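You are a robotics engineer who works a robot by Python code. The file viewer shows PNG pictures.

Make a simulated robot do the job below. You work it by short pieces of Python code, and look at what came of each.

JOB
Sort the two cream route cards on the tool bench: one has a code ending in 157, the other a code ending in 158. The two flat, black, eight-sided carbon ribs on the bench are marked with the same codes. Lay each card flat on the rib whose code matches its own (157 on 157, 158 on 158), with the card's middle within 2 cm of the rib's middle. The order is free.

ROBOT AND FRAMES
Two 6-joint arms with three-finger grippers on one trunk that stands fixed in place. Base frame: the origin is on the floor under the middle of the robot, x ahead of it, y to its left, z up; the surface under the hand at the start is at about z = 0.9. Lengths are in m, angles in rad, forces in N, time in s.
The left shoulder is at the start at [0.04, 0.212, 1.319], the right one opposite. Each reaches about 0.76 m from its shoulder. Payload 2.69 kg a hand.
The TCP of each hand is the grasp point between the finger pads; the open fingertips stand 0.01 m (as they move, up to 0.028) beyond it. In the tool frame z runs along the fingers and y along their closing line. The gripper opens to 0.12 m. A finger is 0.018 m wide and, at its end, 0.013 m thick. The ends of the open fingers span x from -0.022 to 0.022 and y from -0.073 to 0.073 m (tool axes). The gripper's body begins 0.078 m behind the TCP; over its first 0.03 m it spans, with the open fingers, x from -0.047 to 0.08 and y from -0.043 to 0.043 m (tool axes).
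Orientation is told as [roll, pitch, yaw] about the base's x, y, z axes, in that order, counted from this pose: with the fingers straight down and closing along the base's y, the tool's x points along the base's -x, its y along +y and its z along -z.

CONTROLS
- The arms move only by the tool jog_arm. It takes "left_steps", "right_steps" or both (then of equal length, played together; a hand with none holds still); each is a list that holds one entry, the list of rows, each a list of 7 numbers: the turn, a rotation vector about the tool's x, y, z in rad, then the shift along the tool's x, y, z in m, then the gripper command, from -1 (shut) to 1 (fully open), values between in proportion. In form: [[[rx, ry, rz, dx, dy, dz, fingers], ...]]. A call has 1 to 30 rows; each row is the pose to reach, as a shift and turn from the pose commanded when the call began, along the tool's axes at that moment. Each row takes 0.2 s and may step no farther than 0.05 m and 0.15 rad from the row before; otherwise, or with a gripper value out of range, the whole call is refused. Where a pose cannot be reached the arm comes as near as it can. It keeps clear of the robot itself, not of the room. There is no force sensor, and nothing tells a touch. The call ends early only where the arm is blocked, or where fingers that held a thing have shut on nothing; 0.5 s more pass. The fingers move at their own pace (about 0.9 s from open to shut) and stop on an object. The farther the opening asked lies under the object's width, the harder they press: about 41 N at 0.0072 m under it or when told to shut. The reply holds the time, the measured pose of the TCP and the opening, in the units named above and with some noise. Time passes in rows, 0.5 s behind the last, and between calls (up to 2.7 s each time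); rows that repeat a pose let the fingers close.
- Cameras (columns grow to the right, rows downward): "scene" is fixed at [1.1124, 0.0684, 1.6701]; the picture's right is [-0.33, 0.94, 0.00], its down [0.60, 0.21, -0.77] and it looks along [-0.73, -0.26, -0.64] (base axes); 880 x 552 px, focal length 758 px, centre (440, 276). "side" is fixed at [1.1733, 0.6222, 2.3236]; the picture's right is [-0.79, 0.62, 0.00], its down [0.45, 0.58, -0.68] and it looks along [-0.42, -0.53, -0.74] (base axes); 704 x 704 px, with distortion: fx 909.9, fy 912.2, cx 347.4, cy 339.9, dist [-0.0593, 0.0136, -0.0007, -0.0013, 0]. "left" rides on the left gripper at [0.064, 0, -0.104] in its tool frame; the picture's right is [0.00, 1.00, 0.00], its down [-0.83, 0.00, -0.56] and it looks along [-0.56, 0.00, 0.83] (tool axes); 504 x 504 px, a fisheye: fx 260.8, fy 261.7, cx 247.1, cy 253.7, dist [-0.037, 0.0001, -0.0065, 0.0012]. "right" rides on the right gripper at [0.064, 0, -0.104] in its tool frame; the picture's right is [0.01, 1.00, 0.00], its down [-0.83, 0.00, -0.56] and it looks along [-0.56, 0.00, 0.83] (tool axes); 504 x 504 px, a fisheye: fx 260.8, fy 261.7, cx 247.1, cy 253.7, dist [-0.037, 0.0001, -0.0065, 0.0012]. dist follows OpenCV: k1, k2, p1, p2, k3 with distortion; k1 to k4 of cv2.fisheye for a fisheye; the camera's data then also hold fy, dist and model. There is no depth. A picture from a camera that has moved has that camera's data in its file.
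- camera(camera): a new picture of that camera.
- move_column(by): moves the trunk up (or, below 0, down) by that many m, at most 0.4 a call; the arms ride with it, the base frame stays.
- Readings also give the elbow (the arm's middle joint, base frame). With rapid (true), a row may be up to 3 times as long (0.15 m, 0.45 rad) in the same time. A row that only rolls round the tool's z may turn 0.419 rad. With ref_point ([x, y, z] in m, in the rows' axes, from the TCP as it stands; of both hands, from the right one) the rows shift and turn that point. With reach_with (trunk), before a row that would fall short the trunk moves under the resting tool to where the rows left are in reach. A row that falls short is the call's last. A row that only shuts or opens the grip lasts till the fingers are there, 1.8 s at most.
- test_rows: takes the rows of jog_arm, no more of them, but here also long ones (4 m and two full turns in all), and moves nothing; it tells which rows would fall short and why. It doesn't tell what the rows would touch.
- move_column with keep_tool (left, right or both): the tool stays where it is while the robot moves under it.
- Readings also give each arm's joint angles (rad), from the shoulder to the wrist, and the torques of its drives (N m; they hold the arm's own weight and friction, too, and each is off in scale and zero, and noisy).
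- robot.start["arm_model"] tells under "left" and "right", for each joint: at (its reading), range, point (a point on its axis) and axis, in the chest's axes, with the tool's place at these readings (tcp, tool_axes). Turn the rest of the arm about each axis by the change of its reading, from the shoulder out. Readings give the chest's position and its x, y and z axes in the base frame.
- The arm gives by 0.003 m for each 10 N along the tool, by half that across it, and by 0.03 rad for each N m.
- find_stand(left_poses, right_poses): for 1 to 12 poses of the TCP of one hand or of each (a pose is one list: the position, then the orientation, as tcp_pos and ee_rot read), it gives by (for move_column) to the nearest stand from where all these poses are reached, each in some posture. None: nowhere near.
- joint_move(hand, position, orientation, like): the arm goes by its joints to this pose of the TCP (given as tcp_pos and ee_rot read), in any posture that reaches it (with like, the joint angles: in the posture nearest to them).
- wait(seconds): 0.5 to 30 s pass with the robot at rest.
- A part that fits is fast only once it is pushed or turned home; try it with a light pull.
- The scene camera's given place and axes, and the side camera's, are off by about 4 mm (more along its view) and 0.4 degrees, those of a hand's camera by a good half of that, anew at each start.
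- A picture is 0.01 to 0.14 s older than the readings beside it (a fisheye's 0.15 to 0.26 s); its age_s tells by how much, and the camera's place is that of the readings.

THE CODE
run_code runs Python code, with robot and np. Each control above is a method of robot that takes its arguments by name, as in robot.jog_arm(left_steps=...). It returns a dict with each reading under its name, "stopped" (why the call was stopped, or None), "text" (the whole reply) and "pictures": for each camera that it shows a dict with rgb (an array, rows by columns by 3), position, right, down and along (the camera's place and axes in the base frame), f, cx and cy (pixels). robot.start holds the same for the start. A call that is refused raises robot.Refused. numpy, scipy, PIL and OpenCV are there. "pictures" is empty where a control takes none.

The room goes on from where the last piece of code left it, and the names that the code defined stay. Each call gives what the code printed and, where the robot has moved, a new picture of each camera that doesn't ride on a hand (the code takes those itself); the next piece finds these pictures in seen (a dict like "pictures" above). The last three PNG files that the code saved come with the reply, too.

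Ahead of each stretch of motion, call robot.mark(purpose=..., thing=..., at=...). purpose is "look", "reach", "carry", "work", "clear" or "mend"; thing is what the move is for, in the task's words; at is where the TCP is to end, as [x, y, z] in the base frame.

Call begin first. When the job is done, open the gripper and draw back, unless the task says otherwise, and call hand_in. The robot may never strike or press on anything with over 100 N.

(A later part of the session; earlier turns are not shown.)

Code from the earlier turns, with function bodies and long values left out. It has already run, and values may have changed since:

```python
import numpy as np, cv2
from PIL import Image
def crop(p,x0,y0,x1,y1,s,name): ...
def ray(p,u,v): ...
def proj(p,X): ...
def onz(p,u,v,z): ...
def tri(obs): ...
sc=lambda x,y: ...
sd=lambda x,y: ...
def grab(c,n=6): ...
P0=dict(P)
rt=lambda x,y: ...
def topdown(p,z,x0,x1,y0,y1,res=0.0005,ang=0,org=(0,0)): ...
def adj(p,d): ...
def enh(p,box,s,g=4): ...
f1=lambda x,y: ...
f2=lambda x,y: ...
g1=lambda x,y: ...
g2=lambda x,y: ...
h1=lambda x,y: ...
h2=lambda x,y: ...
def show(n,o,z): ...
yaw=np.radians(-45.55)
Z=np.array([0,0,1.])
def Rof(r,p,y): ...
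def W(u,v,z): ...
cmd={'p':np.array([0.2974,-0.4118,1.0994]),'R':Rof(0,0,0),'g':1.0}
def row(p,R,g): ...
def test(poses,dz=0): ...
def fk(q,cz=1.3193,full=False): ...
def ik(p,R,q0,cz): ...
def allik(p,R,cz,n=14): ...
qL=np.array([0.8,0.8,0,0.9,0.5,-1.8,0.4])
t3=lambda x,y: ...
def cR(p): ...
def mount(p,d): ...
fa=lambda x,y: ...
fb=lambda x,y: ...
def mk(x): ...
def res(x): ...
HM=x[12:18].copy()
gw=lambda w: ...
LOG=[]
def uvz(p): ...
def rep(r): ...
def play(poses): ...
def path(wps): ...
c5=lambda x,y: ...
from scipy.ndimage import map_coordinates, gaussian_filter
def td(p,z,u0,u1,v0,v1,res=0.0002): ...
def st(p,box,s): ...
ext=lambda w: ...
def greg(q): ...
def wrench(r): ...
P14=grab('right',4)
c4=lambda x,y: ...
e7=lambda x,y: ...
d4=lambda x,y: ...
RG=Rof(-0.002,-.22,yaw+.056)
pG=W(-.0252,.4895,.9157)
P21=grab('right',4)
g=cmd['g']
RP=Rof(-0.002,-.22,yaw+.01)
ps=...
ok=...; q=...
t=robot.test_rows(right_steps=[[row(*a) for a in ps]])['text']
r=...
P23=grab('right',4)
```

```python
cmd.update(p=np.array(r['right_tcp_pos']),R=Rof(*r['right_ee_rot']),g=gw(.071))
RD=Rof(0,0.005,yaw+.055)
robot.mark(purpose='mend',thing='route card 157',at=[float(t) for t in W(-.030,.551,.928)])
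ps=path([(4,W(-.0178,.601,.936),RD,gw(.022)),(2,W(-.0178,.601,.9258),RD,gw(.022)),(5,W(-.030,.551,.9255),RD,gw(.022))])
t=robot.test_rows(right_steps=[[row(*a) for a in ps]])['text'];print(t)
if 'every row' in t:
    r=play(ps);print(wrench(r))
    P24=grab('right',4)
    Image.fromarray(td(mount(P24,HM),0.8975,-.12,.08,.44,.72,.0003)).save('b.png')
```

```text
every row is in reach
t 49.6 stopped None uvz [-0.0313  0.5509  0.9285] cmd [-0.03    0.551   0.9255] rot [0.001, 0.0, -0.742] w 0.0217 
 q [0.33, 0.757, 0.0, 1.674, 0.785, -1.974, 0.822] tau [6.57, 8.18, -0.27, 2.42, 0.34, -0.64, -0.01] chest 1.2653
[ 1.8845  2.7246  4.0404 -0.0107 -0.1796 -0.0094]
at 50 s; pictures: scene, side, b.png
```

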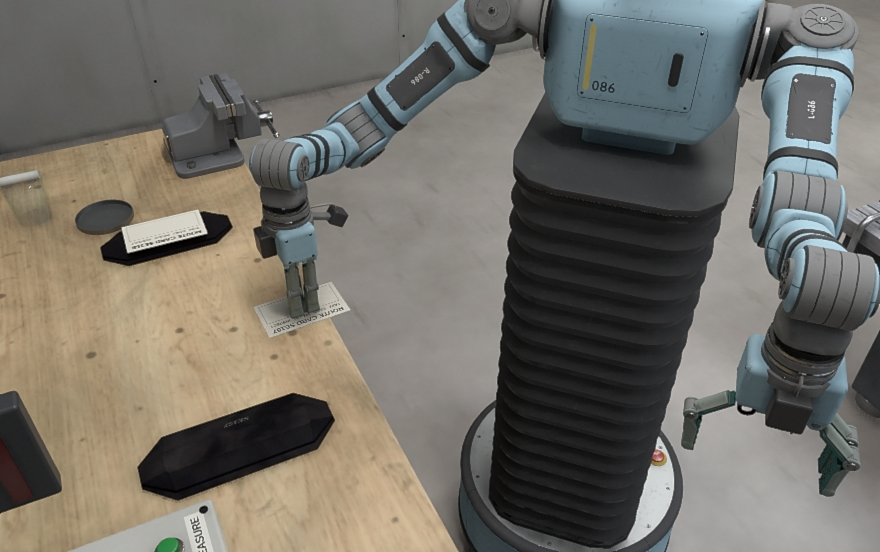

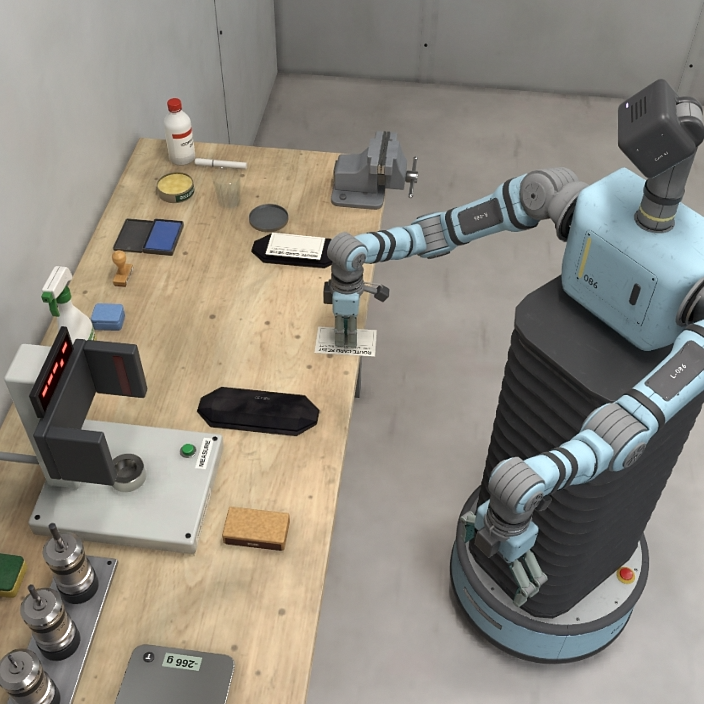

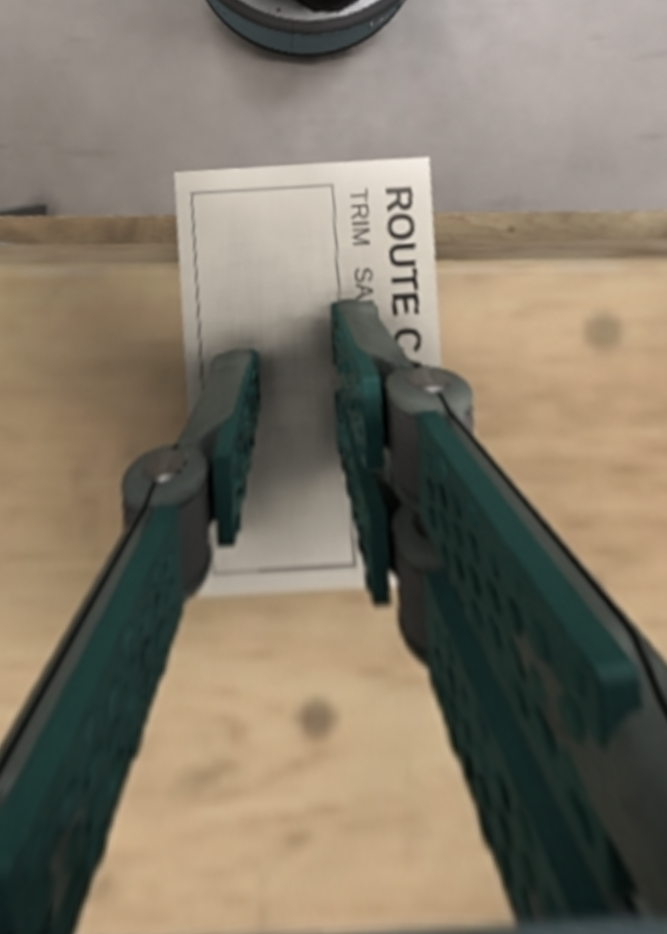

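```python
RG=Rof(0,-.21,yaw+.058)
robot.mark(purpose='mend',thing='route card 157',at=[float(t) for t in W(-.029,.488,.914)])
ps=path([(3,W(-.030,.536,.925),RD,gw(.022)),(2,W(-.030,.536,.937),RD,gw(.022)),(2,W(-.029,.509,.939),Rof(0,-.12,yaw+.058),gw(.065)),(2,W(-.0285,.486,.929),RG,gw(.094))])
t=robot.test_rows(right_steps=[[row(*a) for a in ps]])['text'];print(t)
if 'every row' in t:
    r=play(ps)
    P25=grab('right',4);crop(P25,100,100,400,380,4,'a.png')
    Image.fromarray(td(mount(P25,HM),0.8975,-.10,.06,.44,.64,.0002)).save('b.png')
```

```text
every row is in reach
t 51.8 stopped None uvz [-0.0301  0.4854  0.9286] cmd [-0.0285  0.486   0.929 ] rot [0.003, -0.214, -0.734] w 0.0936 
 q [0.033, 0.771, 0.0, 2.182, 0.677, -1.934, 1.114] tau [6.45, 8.91, -0.24, 3.53, -0.36, 0.18, 0.0] chest 1.2653
at 52 s; pictures: scene, side, a.png, b.png
```

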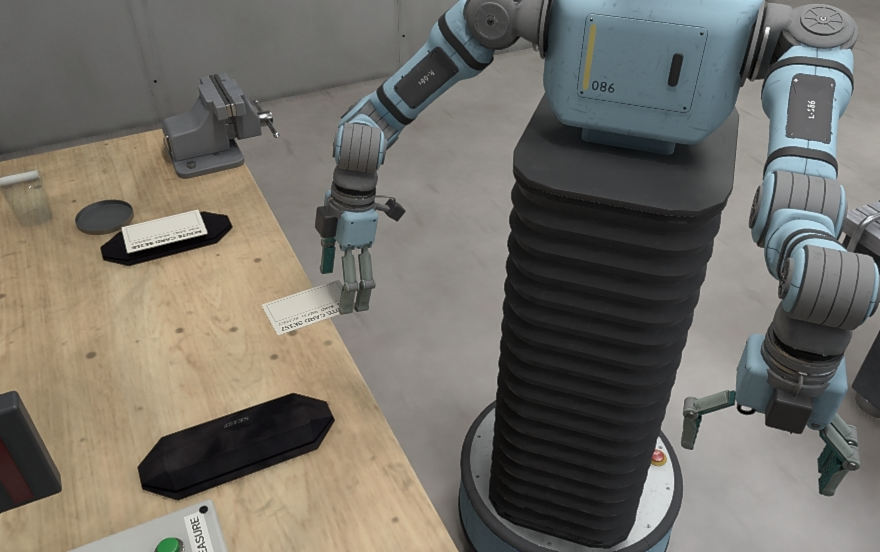

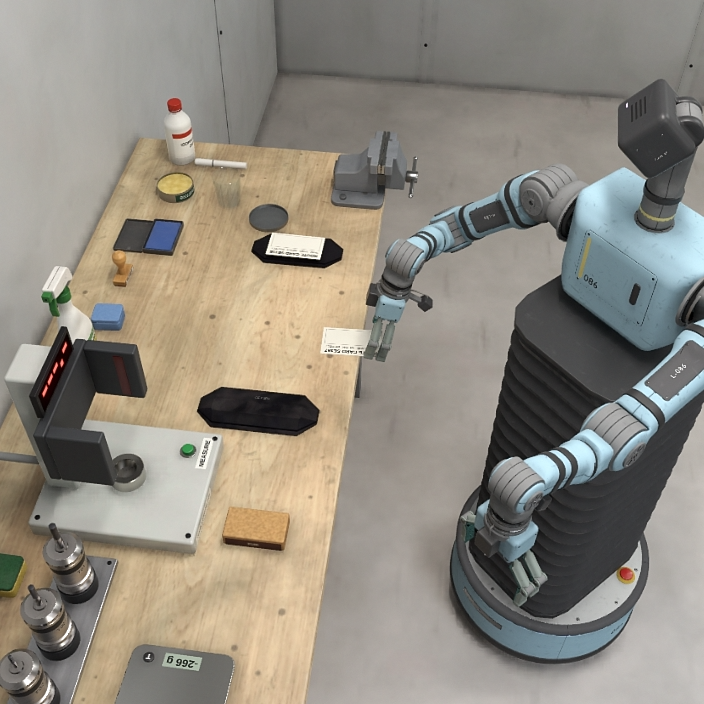

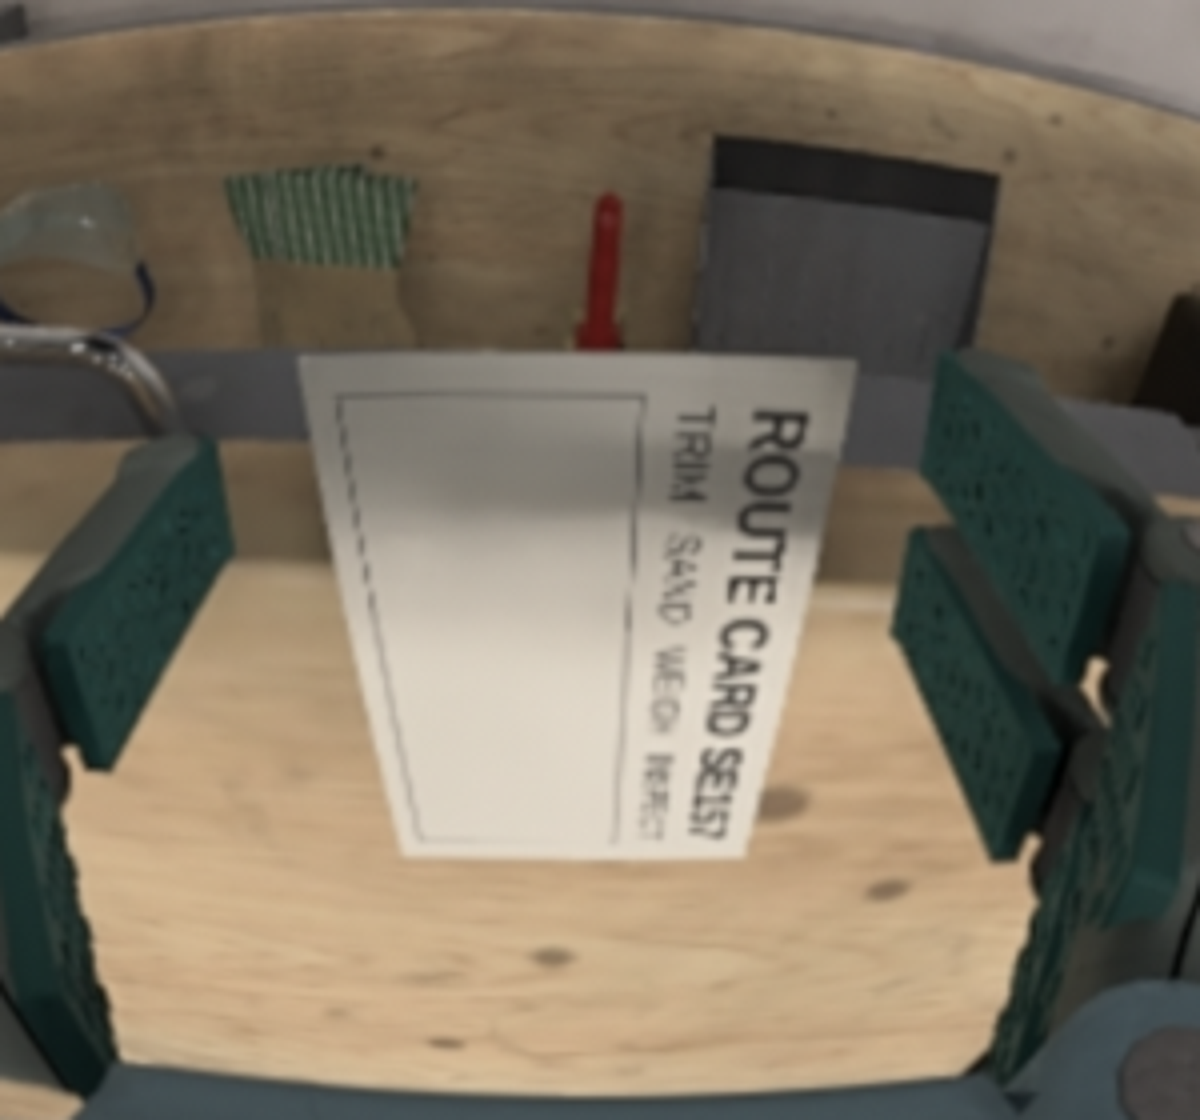

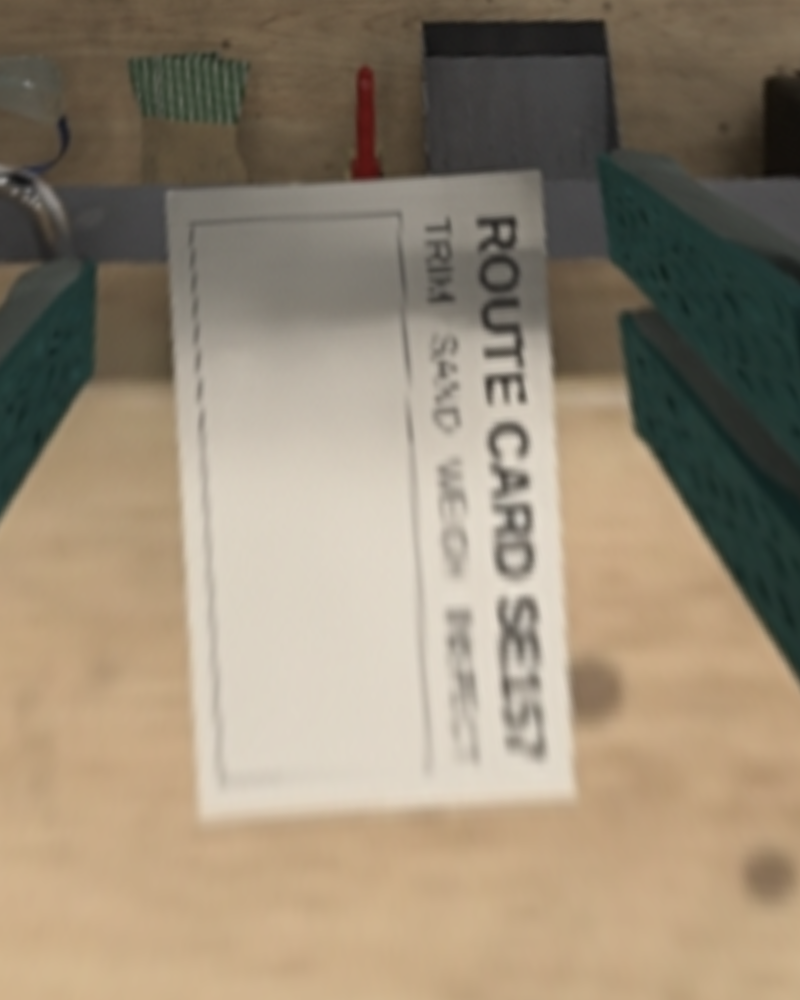

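```python
RG=Rof(-0.002,-.21,yaw+.054)
pG=W(-.0278,.486,.914)
robot.mark(purpose='mend',thing='route card 157',at=[float(t) for t in pG])
r=play([(W(-.028,.486,.923),RG,gw(.094)),(W(-.0278,.486,.916),RG,gw(.094)),(pG,RG,gw(.087)),(pG,RG,gw(.079)),(pG,RG,gw(.071))]);print(wrench(r))
P26=grab('right',4);crop(P26,100,140,400,380,4,'a.png');rG=r
if 0.0745<r['right_width']<0.078 and not r['stopped']:
    g=cmd['g']
    robot.mark(purpose='carry',thing='route card 157',at=[float(t) for t in W(.19,.645,.934)])
    ps=path([(3,W(-.0285,.487,.936),RG,g),(4,W(-.012,.565,.949),RG,g)])
    t=robot.test_rows(right_steps=[[row(*a) for a in ps]])['text'];print(t)
    if 'every row' in t:
        r=play(ps)
        P27=grab('right',4);crop(P27,100,140,400,380,4,'b.png');crop(P27,0,60,504,400,3,'c.png')
```

```text
t 53.7 stopped None uvz [-0.0283  0.4866  0.9149] cmd [-0.0278  0.486   0.914 ] rot [0.001, -0.206, -0.744] w 0.076 
 q [0.014, 0.731, 0.0, 2.147, 0.623, -1.909, 1.079] tau [6.38, 7.7, -0.14, 3.56, -0.44, 0.17, 0.0] chest 1.2653
[-0.2055 -1.51   -1.0943  0.0378  0.0674  0.0145]
every row is in reach
t 55.6 stopped None uvz [-0.0131  0.5636  0.9497] cmd [-0.012  0.565  0.949] rot [0.0, -0.208, -0.744] w 0.076 
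 q [0.316, 0.721, 0.0, 1.843, 0.623, -1.955, 0.869] tau [8.69, 8.33, -0.2, 4.21, -0.37, 0.39, 0.1] chest 1.2653
at 56 s; pictures: scene, side, a.png, b.png, c.png
```

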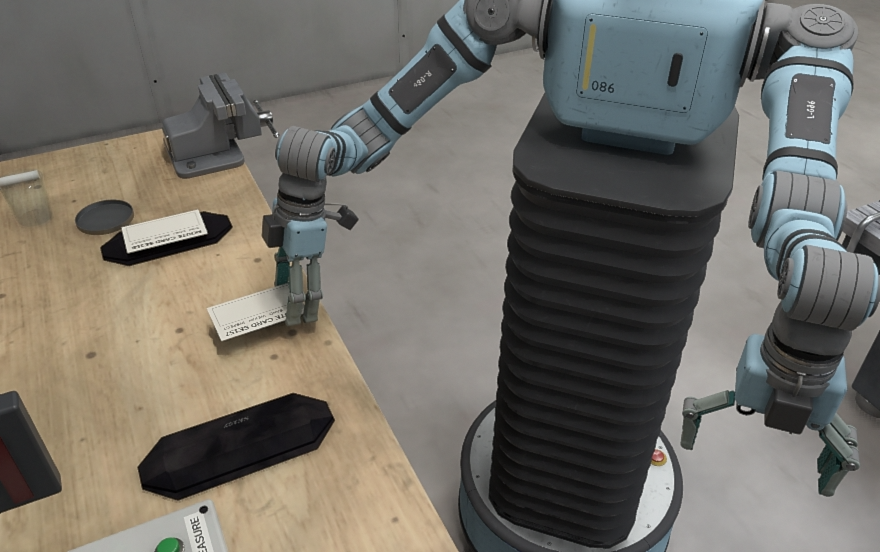

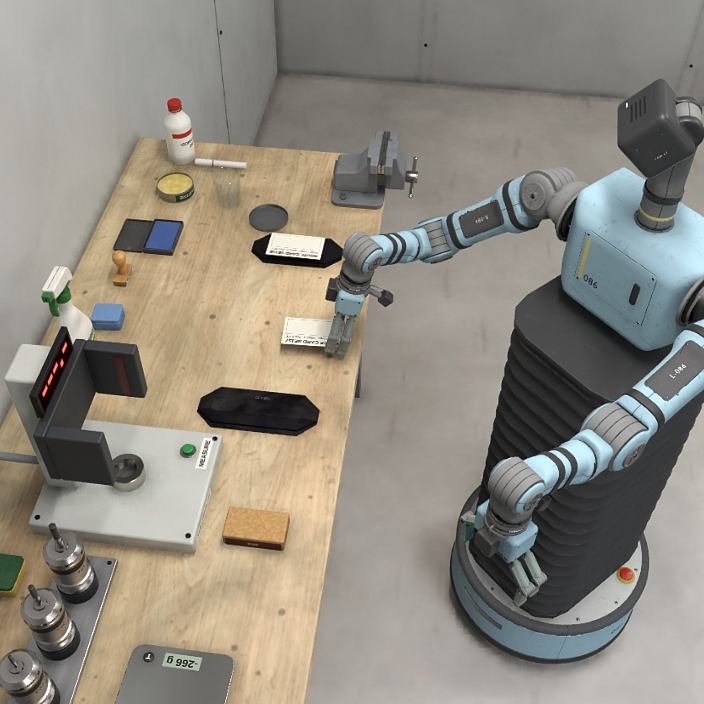

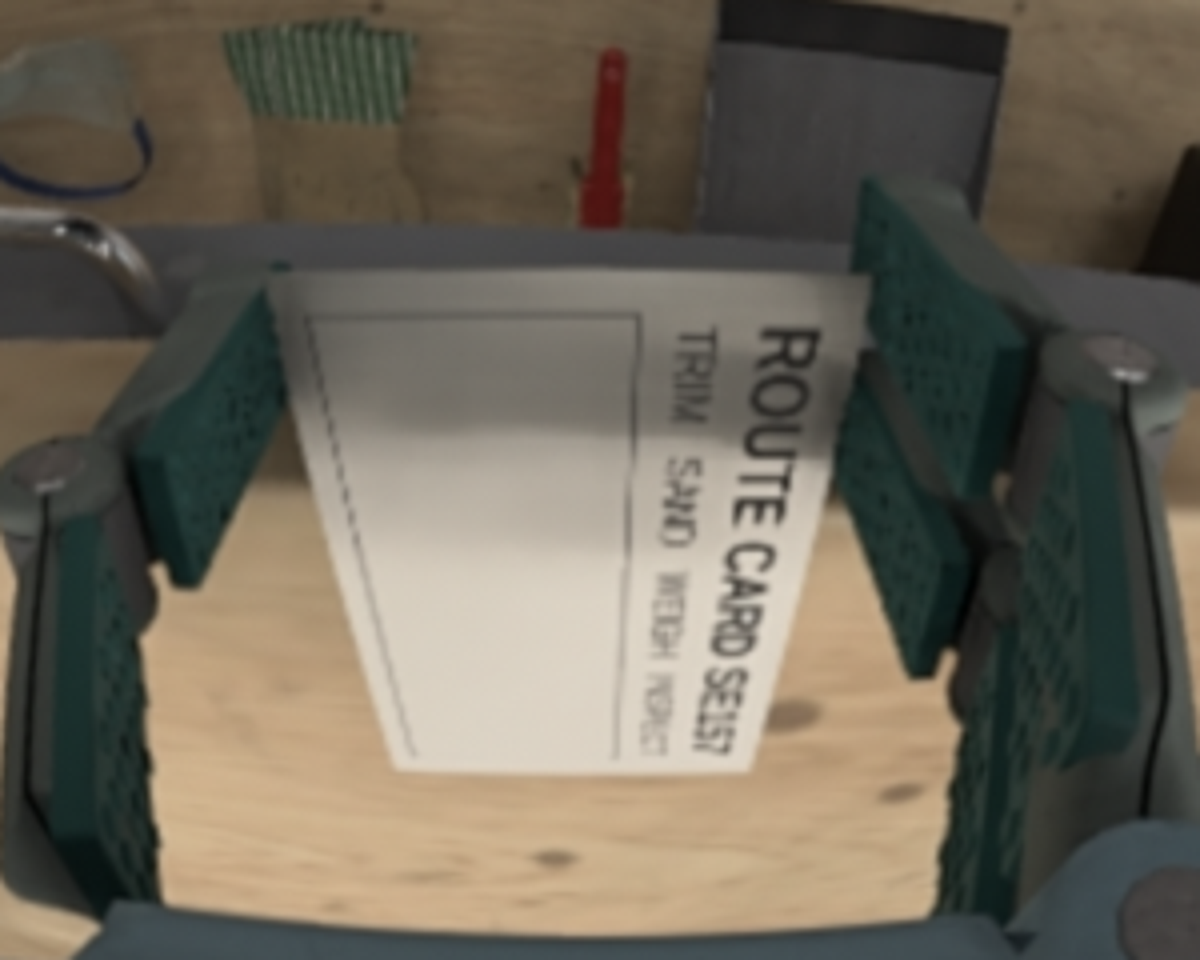

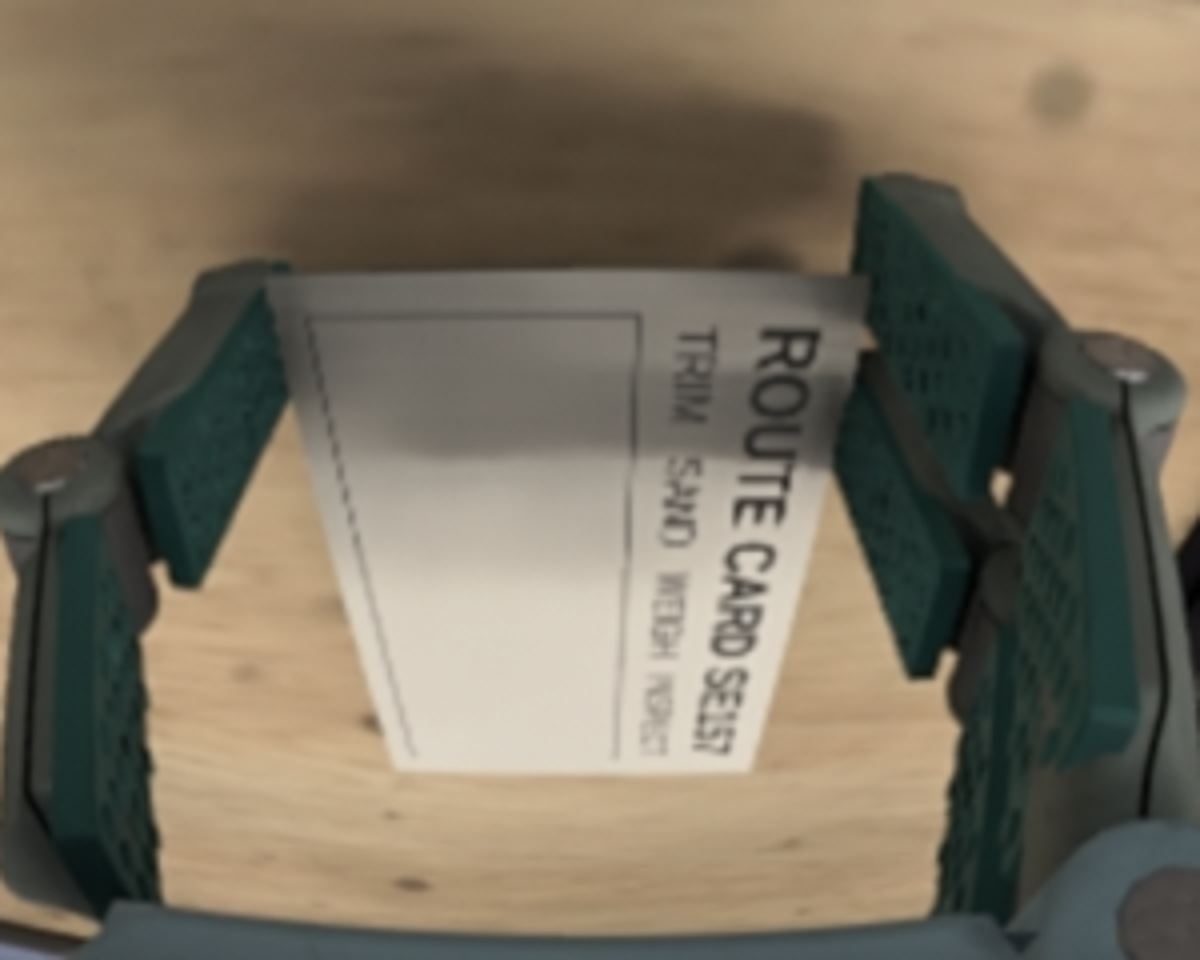

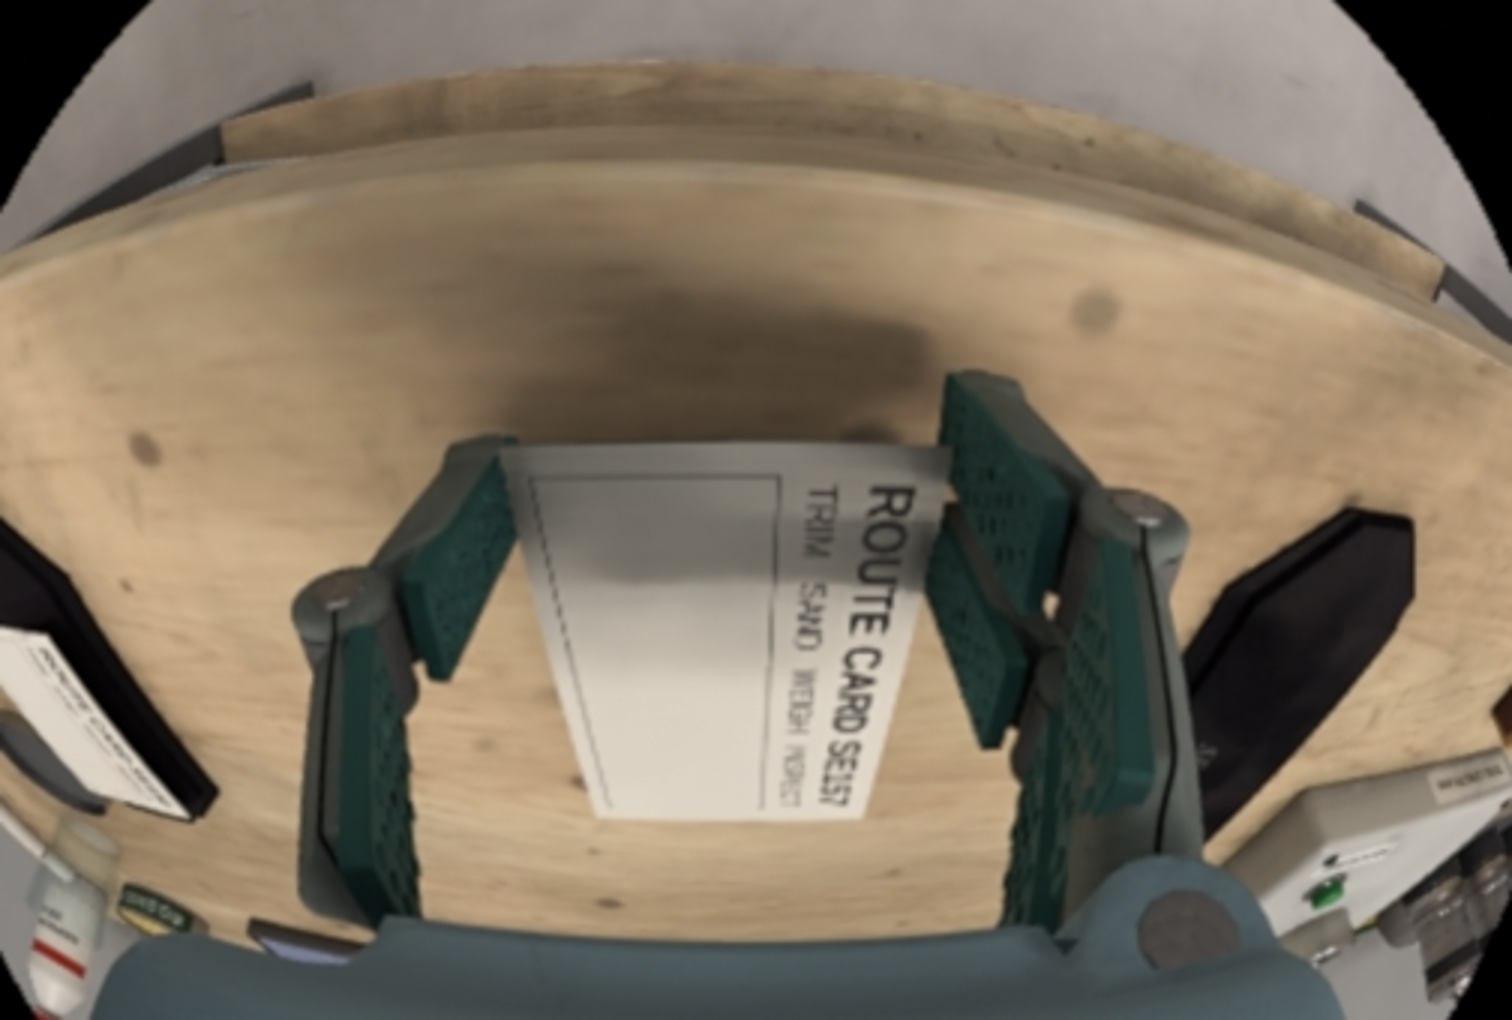

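```python
q26=mount(P26,HM)
X=np.array([uvz(onz(q26,*c4(*uv),.8972)) for uv in [(266,278),(870,277),(750,770),(395,770)]]);off=X.mean(0)-uvz(rG['right_tcp_pos']);print(off,np.linalg.norm(X-np.roll(X,1,0),axis=1))
RP=Rof(-0.002,-.21,yaw+.015)
ps=path([(4,W(.045,.617,.958),RG,g),(3,W(.135,.637,.959),RP,g),(4,W(.191,.641,.949),RP,g)])
print(ik(W(.195,.641,.934),RP,qL,1.2653))
t=robot.test_rows(right_steps=[[row(*a) for a in ps]+[row(W(.195,.641,.934),RP,g)]])['text'];print(t)
if 'every row' in t:
    robot.mark(purpose='carry',thing='route card 157',at=[float(t) for t in W(.191,.641,.935)])
    r=play(ps)
    P28=grab('right',20);crop(P28,100,80,400,380,4,'a.png')
    a=P28['rgb'][80:220,140:350].astype(float).mean(2);a=gaussian_filter(a,.6)
    Image.fromarray(np.clip((a-10)*7,0,255).astype(np.uint8)).resize((210*6,140*6),Image.BICUBIC).save('b.png')
```

```text
[ 0.0016  0.0555 -0.0177] [0.1301 0.0757 0.1297 0.0777]
(array([ 1.216 ,  0.1448,  0.    ,  0.2939, -0.0794, -1.3473,  0.6597]), np.float64(1.049591315954678e-10))
every row is in reach
t 58.2 stopped None uvz [0.1895 0.6389 0.9499] cmd [0.191 0.641 0.949] rot [-0.004, -0.208, -0.776] w 0.076 
 q [1.122, 0.157, 0.0, 0.564, -0.059, -1.525, 0.641] tau [16.72, 2.05, -0.27, 5.84, -0.17, 0.29, 0.05] chest 1.2653
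at 58 s; pictures: scene, side, a.png, b.png
```

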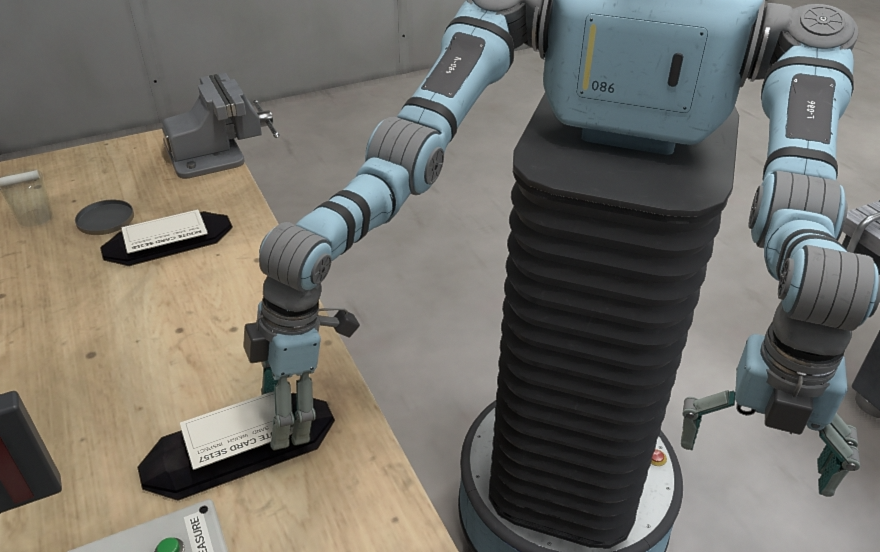

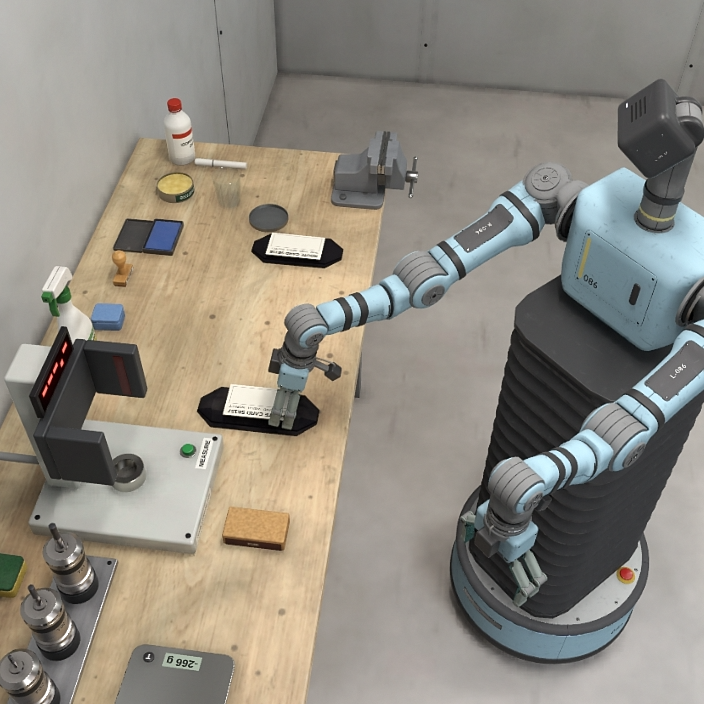

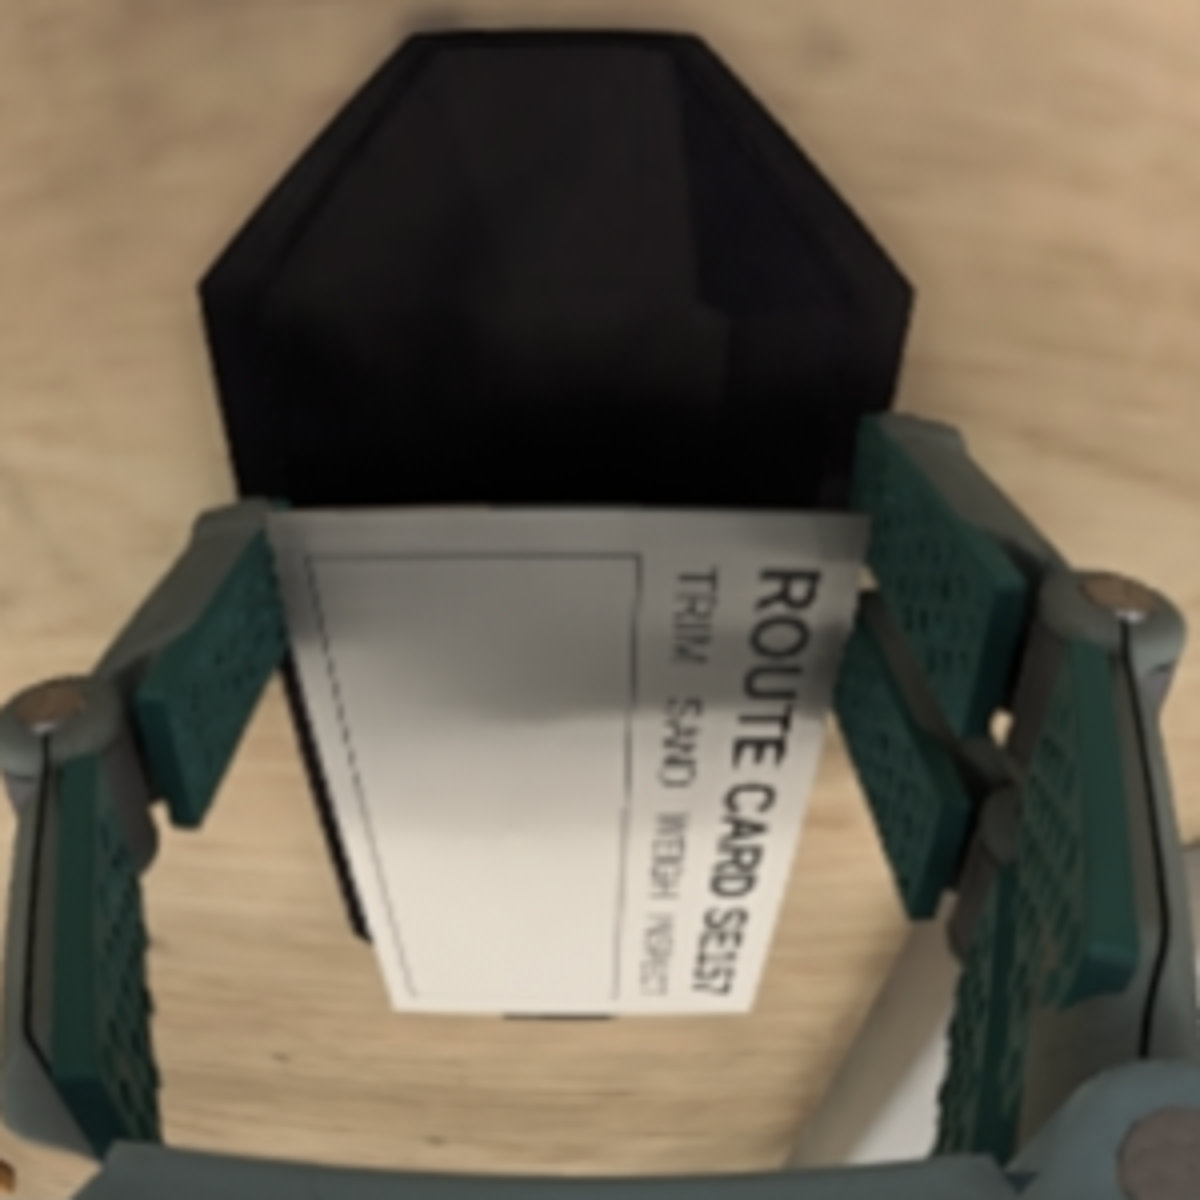

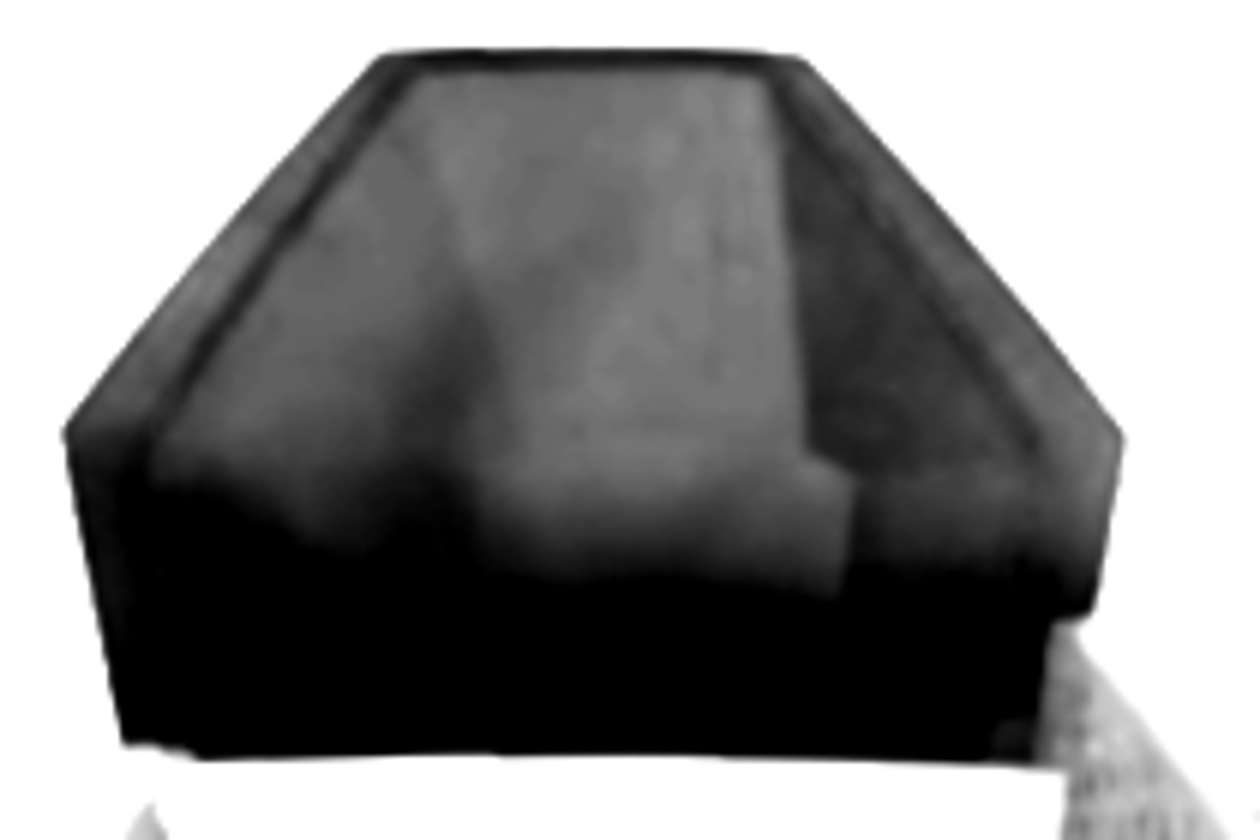

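```python
q28=mount(P28,HM);e6=lambda x,y:(140+x/6-.5,80+y/6-.5)
print([uvz(onz(q28,*e6(*uv),.899)) for uv in [(62,430),(1127,437)]],uvz(onz(q28,*d4(354,934),.899)))
for z in [.915,.918]: print(z,[uvz(onz(q28,*e6(*uv),z)) for uv in [(470,478),(853,482)]])
zc=r['right_tcp_pos'][2]+off[2]
print('card',np.mean([uvz(onz(q28,*c4(*uv),zc)) for uv in [(266,278),(870,277),(750,770),(395,770)]],0))
```

```text
[array([0.1362, 0.6143, 0.899 ]), array([0.2383, 0.6133, 0.899 ])] [0.1367 0.7856 0.899 ]
0.915 [array([0.1778, 0.6139, 0.915 ]), array([0.2098, 0.6133, 0.915 ])]
0.918 [array([0.1782, 0.6125, 0.918 ]), array([0.2093, 0.6119, 0.918 ])]
card [0.1912 0.696  0.9322]
at 58 s; pictures: none, as the robot has not moved
```

```python
pP=W(.1925,.6415,.9357);RP=Rof(0.0,-.21,yaw+.012)
robot.mark(purpose='carry',thing='route card 157',at=[float(t) for t in pP])
r=play(path([(2,W(.1923,.6415,.940),RP,g),(2,pP,RP,g)]));print(wrench(r))
if not r['stopped'] and r['right_tcp_pos'][2]<.9395:
    pE=W(.165,.585,1.0)
    robot.mark(purpose='clear',thing='route card 157',at=[float(t) for t in pP+.03*Z])
    r=play([(pP,RP,gw(.082)),(pP,RP,gw(.094)),(pP+.005*Z,RP,gw(.10)),(pP+.018*Z,RP,gw(.11)),(pP+.03*Z,RP,1.0)])
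P29=grab('right',4);crop(P29,100,60,400,360,4,'a.png')
```

```text
t 59.3 stopped None uvz [0.1904 0.6398 0.9371] cmd [0.1925 0.6415 0.9357] rot [-0.004, -0.208, -0.776] w 0.076 
 q [1.161, 0.152, 0.0, 0.428, -0.066, -1.426, 0.648] tau [16.03, 1.21, -0.06, 5.62, -0.18, 0.36, 0.08] chest 1.2654
[-0.7344 -2.0215  2.2541  0.04    0.0497  0.0769]
t 61.3 stopped None uvz [0.192  0.64   0.9655] cmd [0.1925 0.6415 0.9657] rot [-0.001, -0.207, -0.785] w 0.12 
 q [1.145, 0.155, 0.0, 0.581, -0.063, -1.564, 0.644] tau [16.93, 1.54, -0.27, 6.18, -0.32, 0.24, 0.1] chest 1.2653
at 61 s; pictures: scene, side, a.png
```

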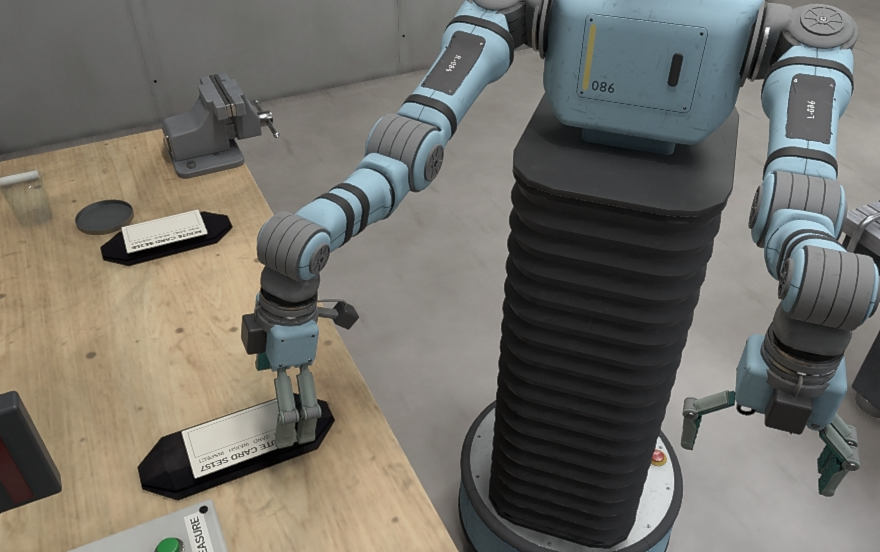

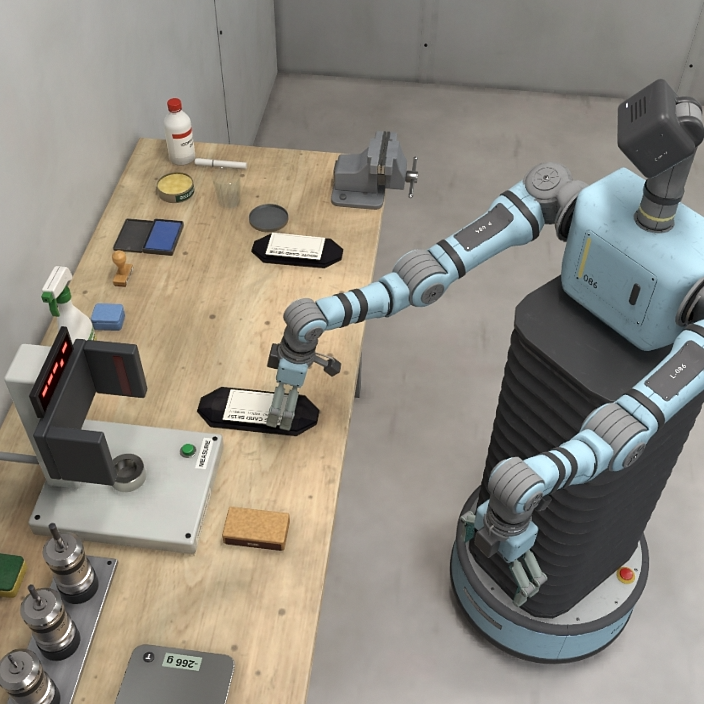

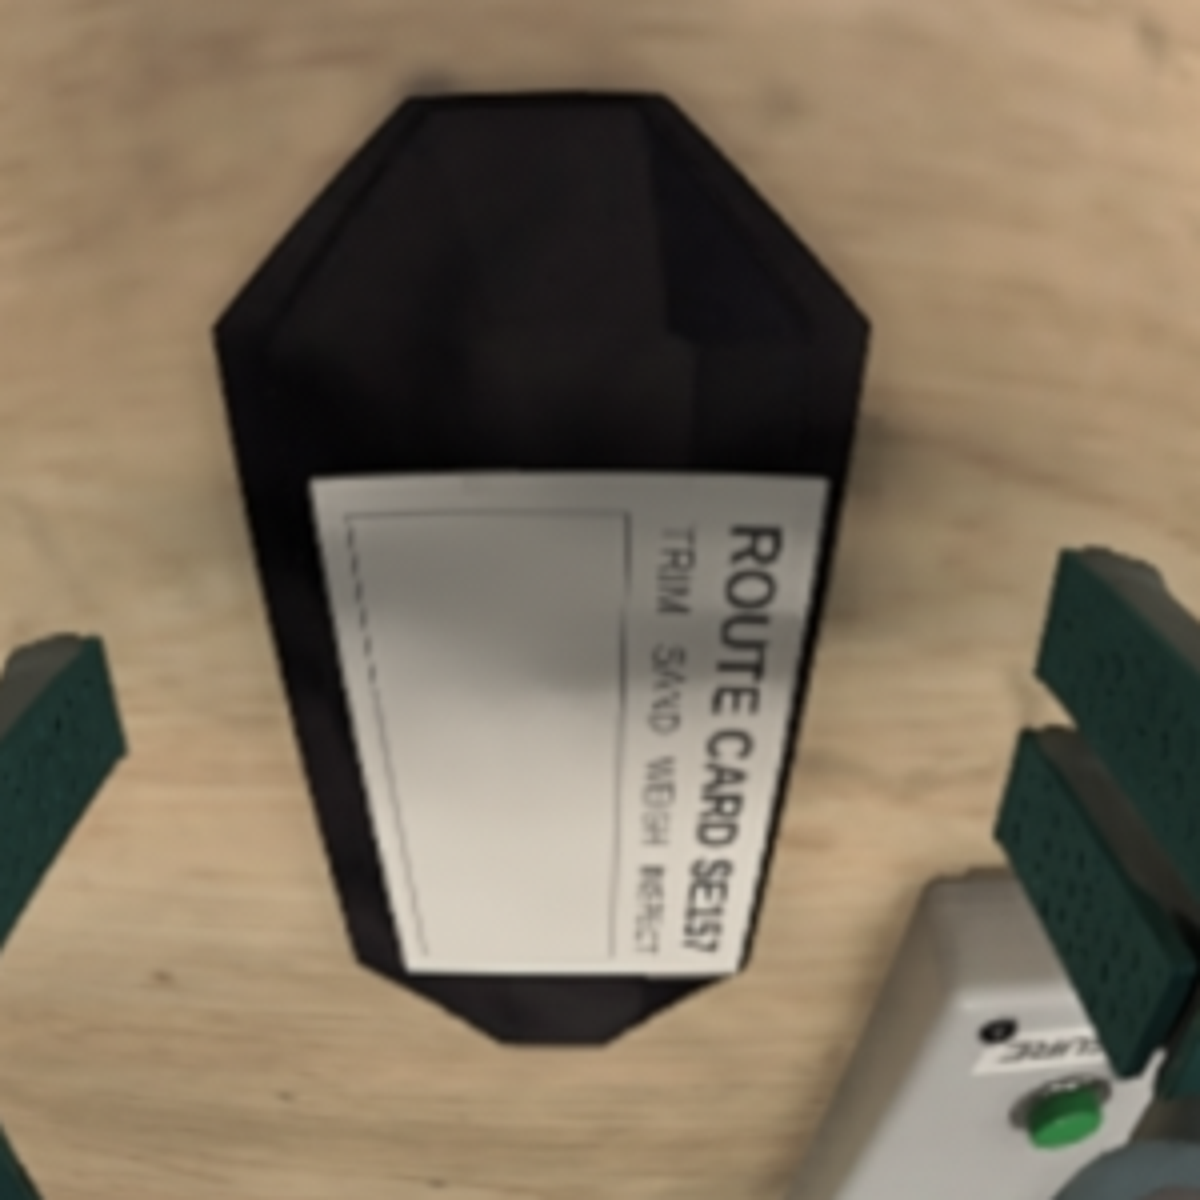

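```python
q29=mount(P29,HM);k4=lambda x,y:(100+x/4-.5,60+y/4-.5)
X=np.array([uvz(onz(q29,*k4(*uv),.918)) for uv in [(309,478),(829,479),(740,975),(408,971)]]);print('card157',X.mean(0),np.linalg.norm(X-np.roll(X,1,0),axis=1))
print('rib157',np.mean([uvz(onz(q29,*k4(*uv),.899)) for uv in [(213,330),(871,326),(746,968),(358,963)]],0))
pE=W(.185,.555,1.04);RE=Rof(0,-.45,yaw+.012)
ps=path([(5,pE,RE,1.0)])
t=robot.test_rows(right_steps=[[row(*a) for a in ps]])['text'];print(t,ik(pE,RE,qL,1.2653))
if 'every row' in t:
    robot.mark(purpose='clear',thing='route card 157',at=[float(t) for t in pE])
    r=play(ps)
S=grab('scene',6);crop(S,80,190,360,510,4,'a.png')
S2=grab('side',6);crop(S2,180,200,380,450,5,'b.png')
Image.fromarray(np.clip(128+2*(S2['rgb'].astype(float)-P0['side']['rgb']),0,255).astype(np.uint8)).save('c.png')
```

```text
card157 [0.1927 0.6964 0.918 ] [0.1276 0.0769 0.1285 0.0773]
rib157 [0.1871 0.7001 0.899 ]
right hand would fall short: row 5 (row 5: joint 5 at its end (1 is at the shoulder); short by 0.014 m and 0.017 rad; the last pose is in reach with the trunk moved by 0.05 m; with reach_with the robot looks for a place from which the rows are in reach) (array([ 0.7948, -0.0492,  0.    ,  1.584 , -0.408 , -2.0071,  0.568 ]), np.float64(0.005741985703560951))
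at 61 s; pictures: scene, side, a.png, b.png, c.png
```

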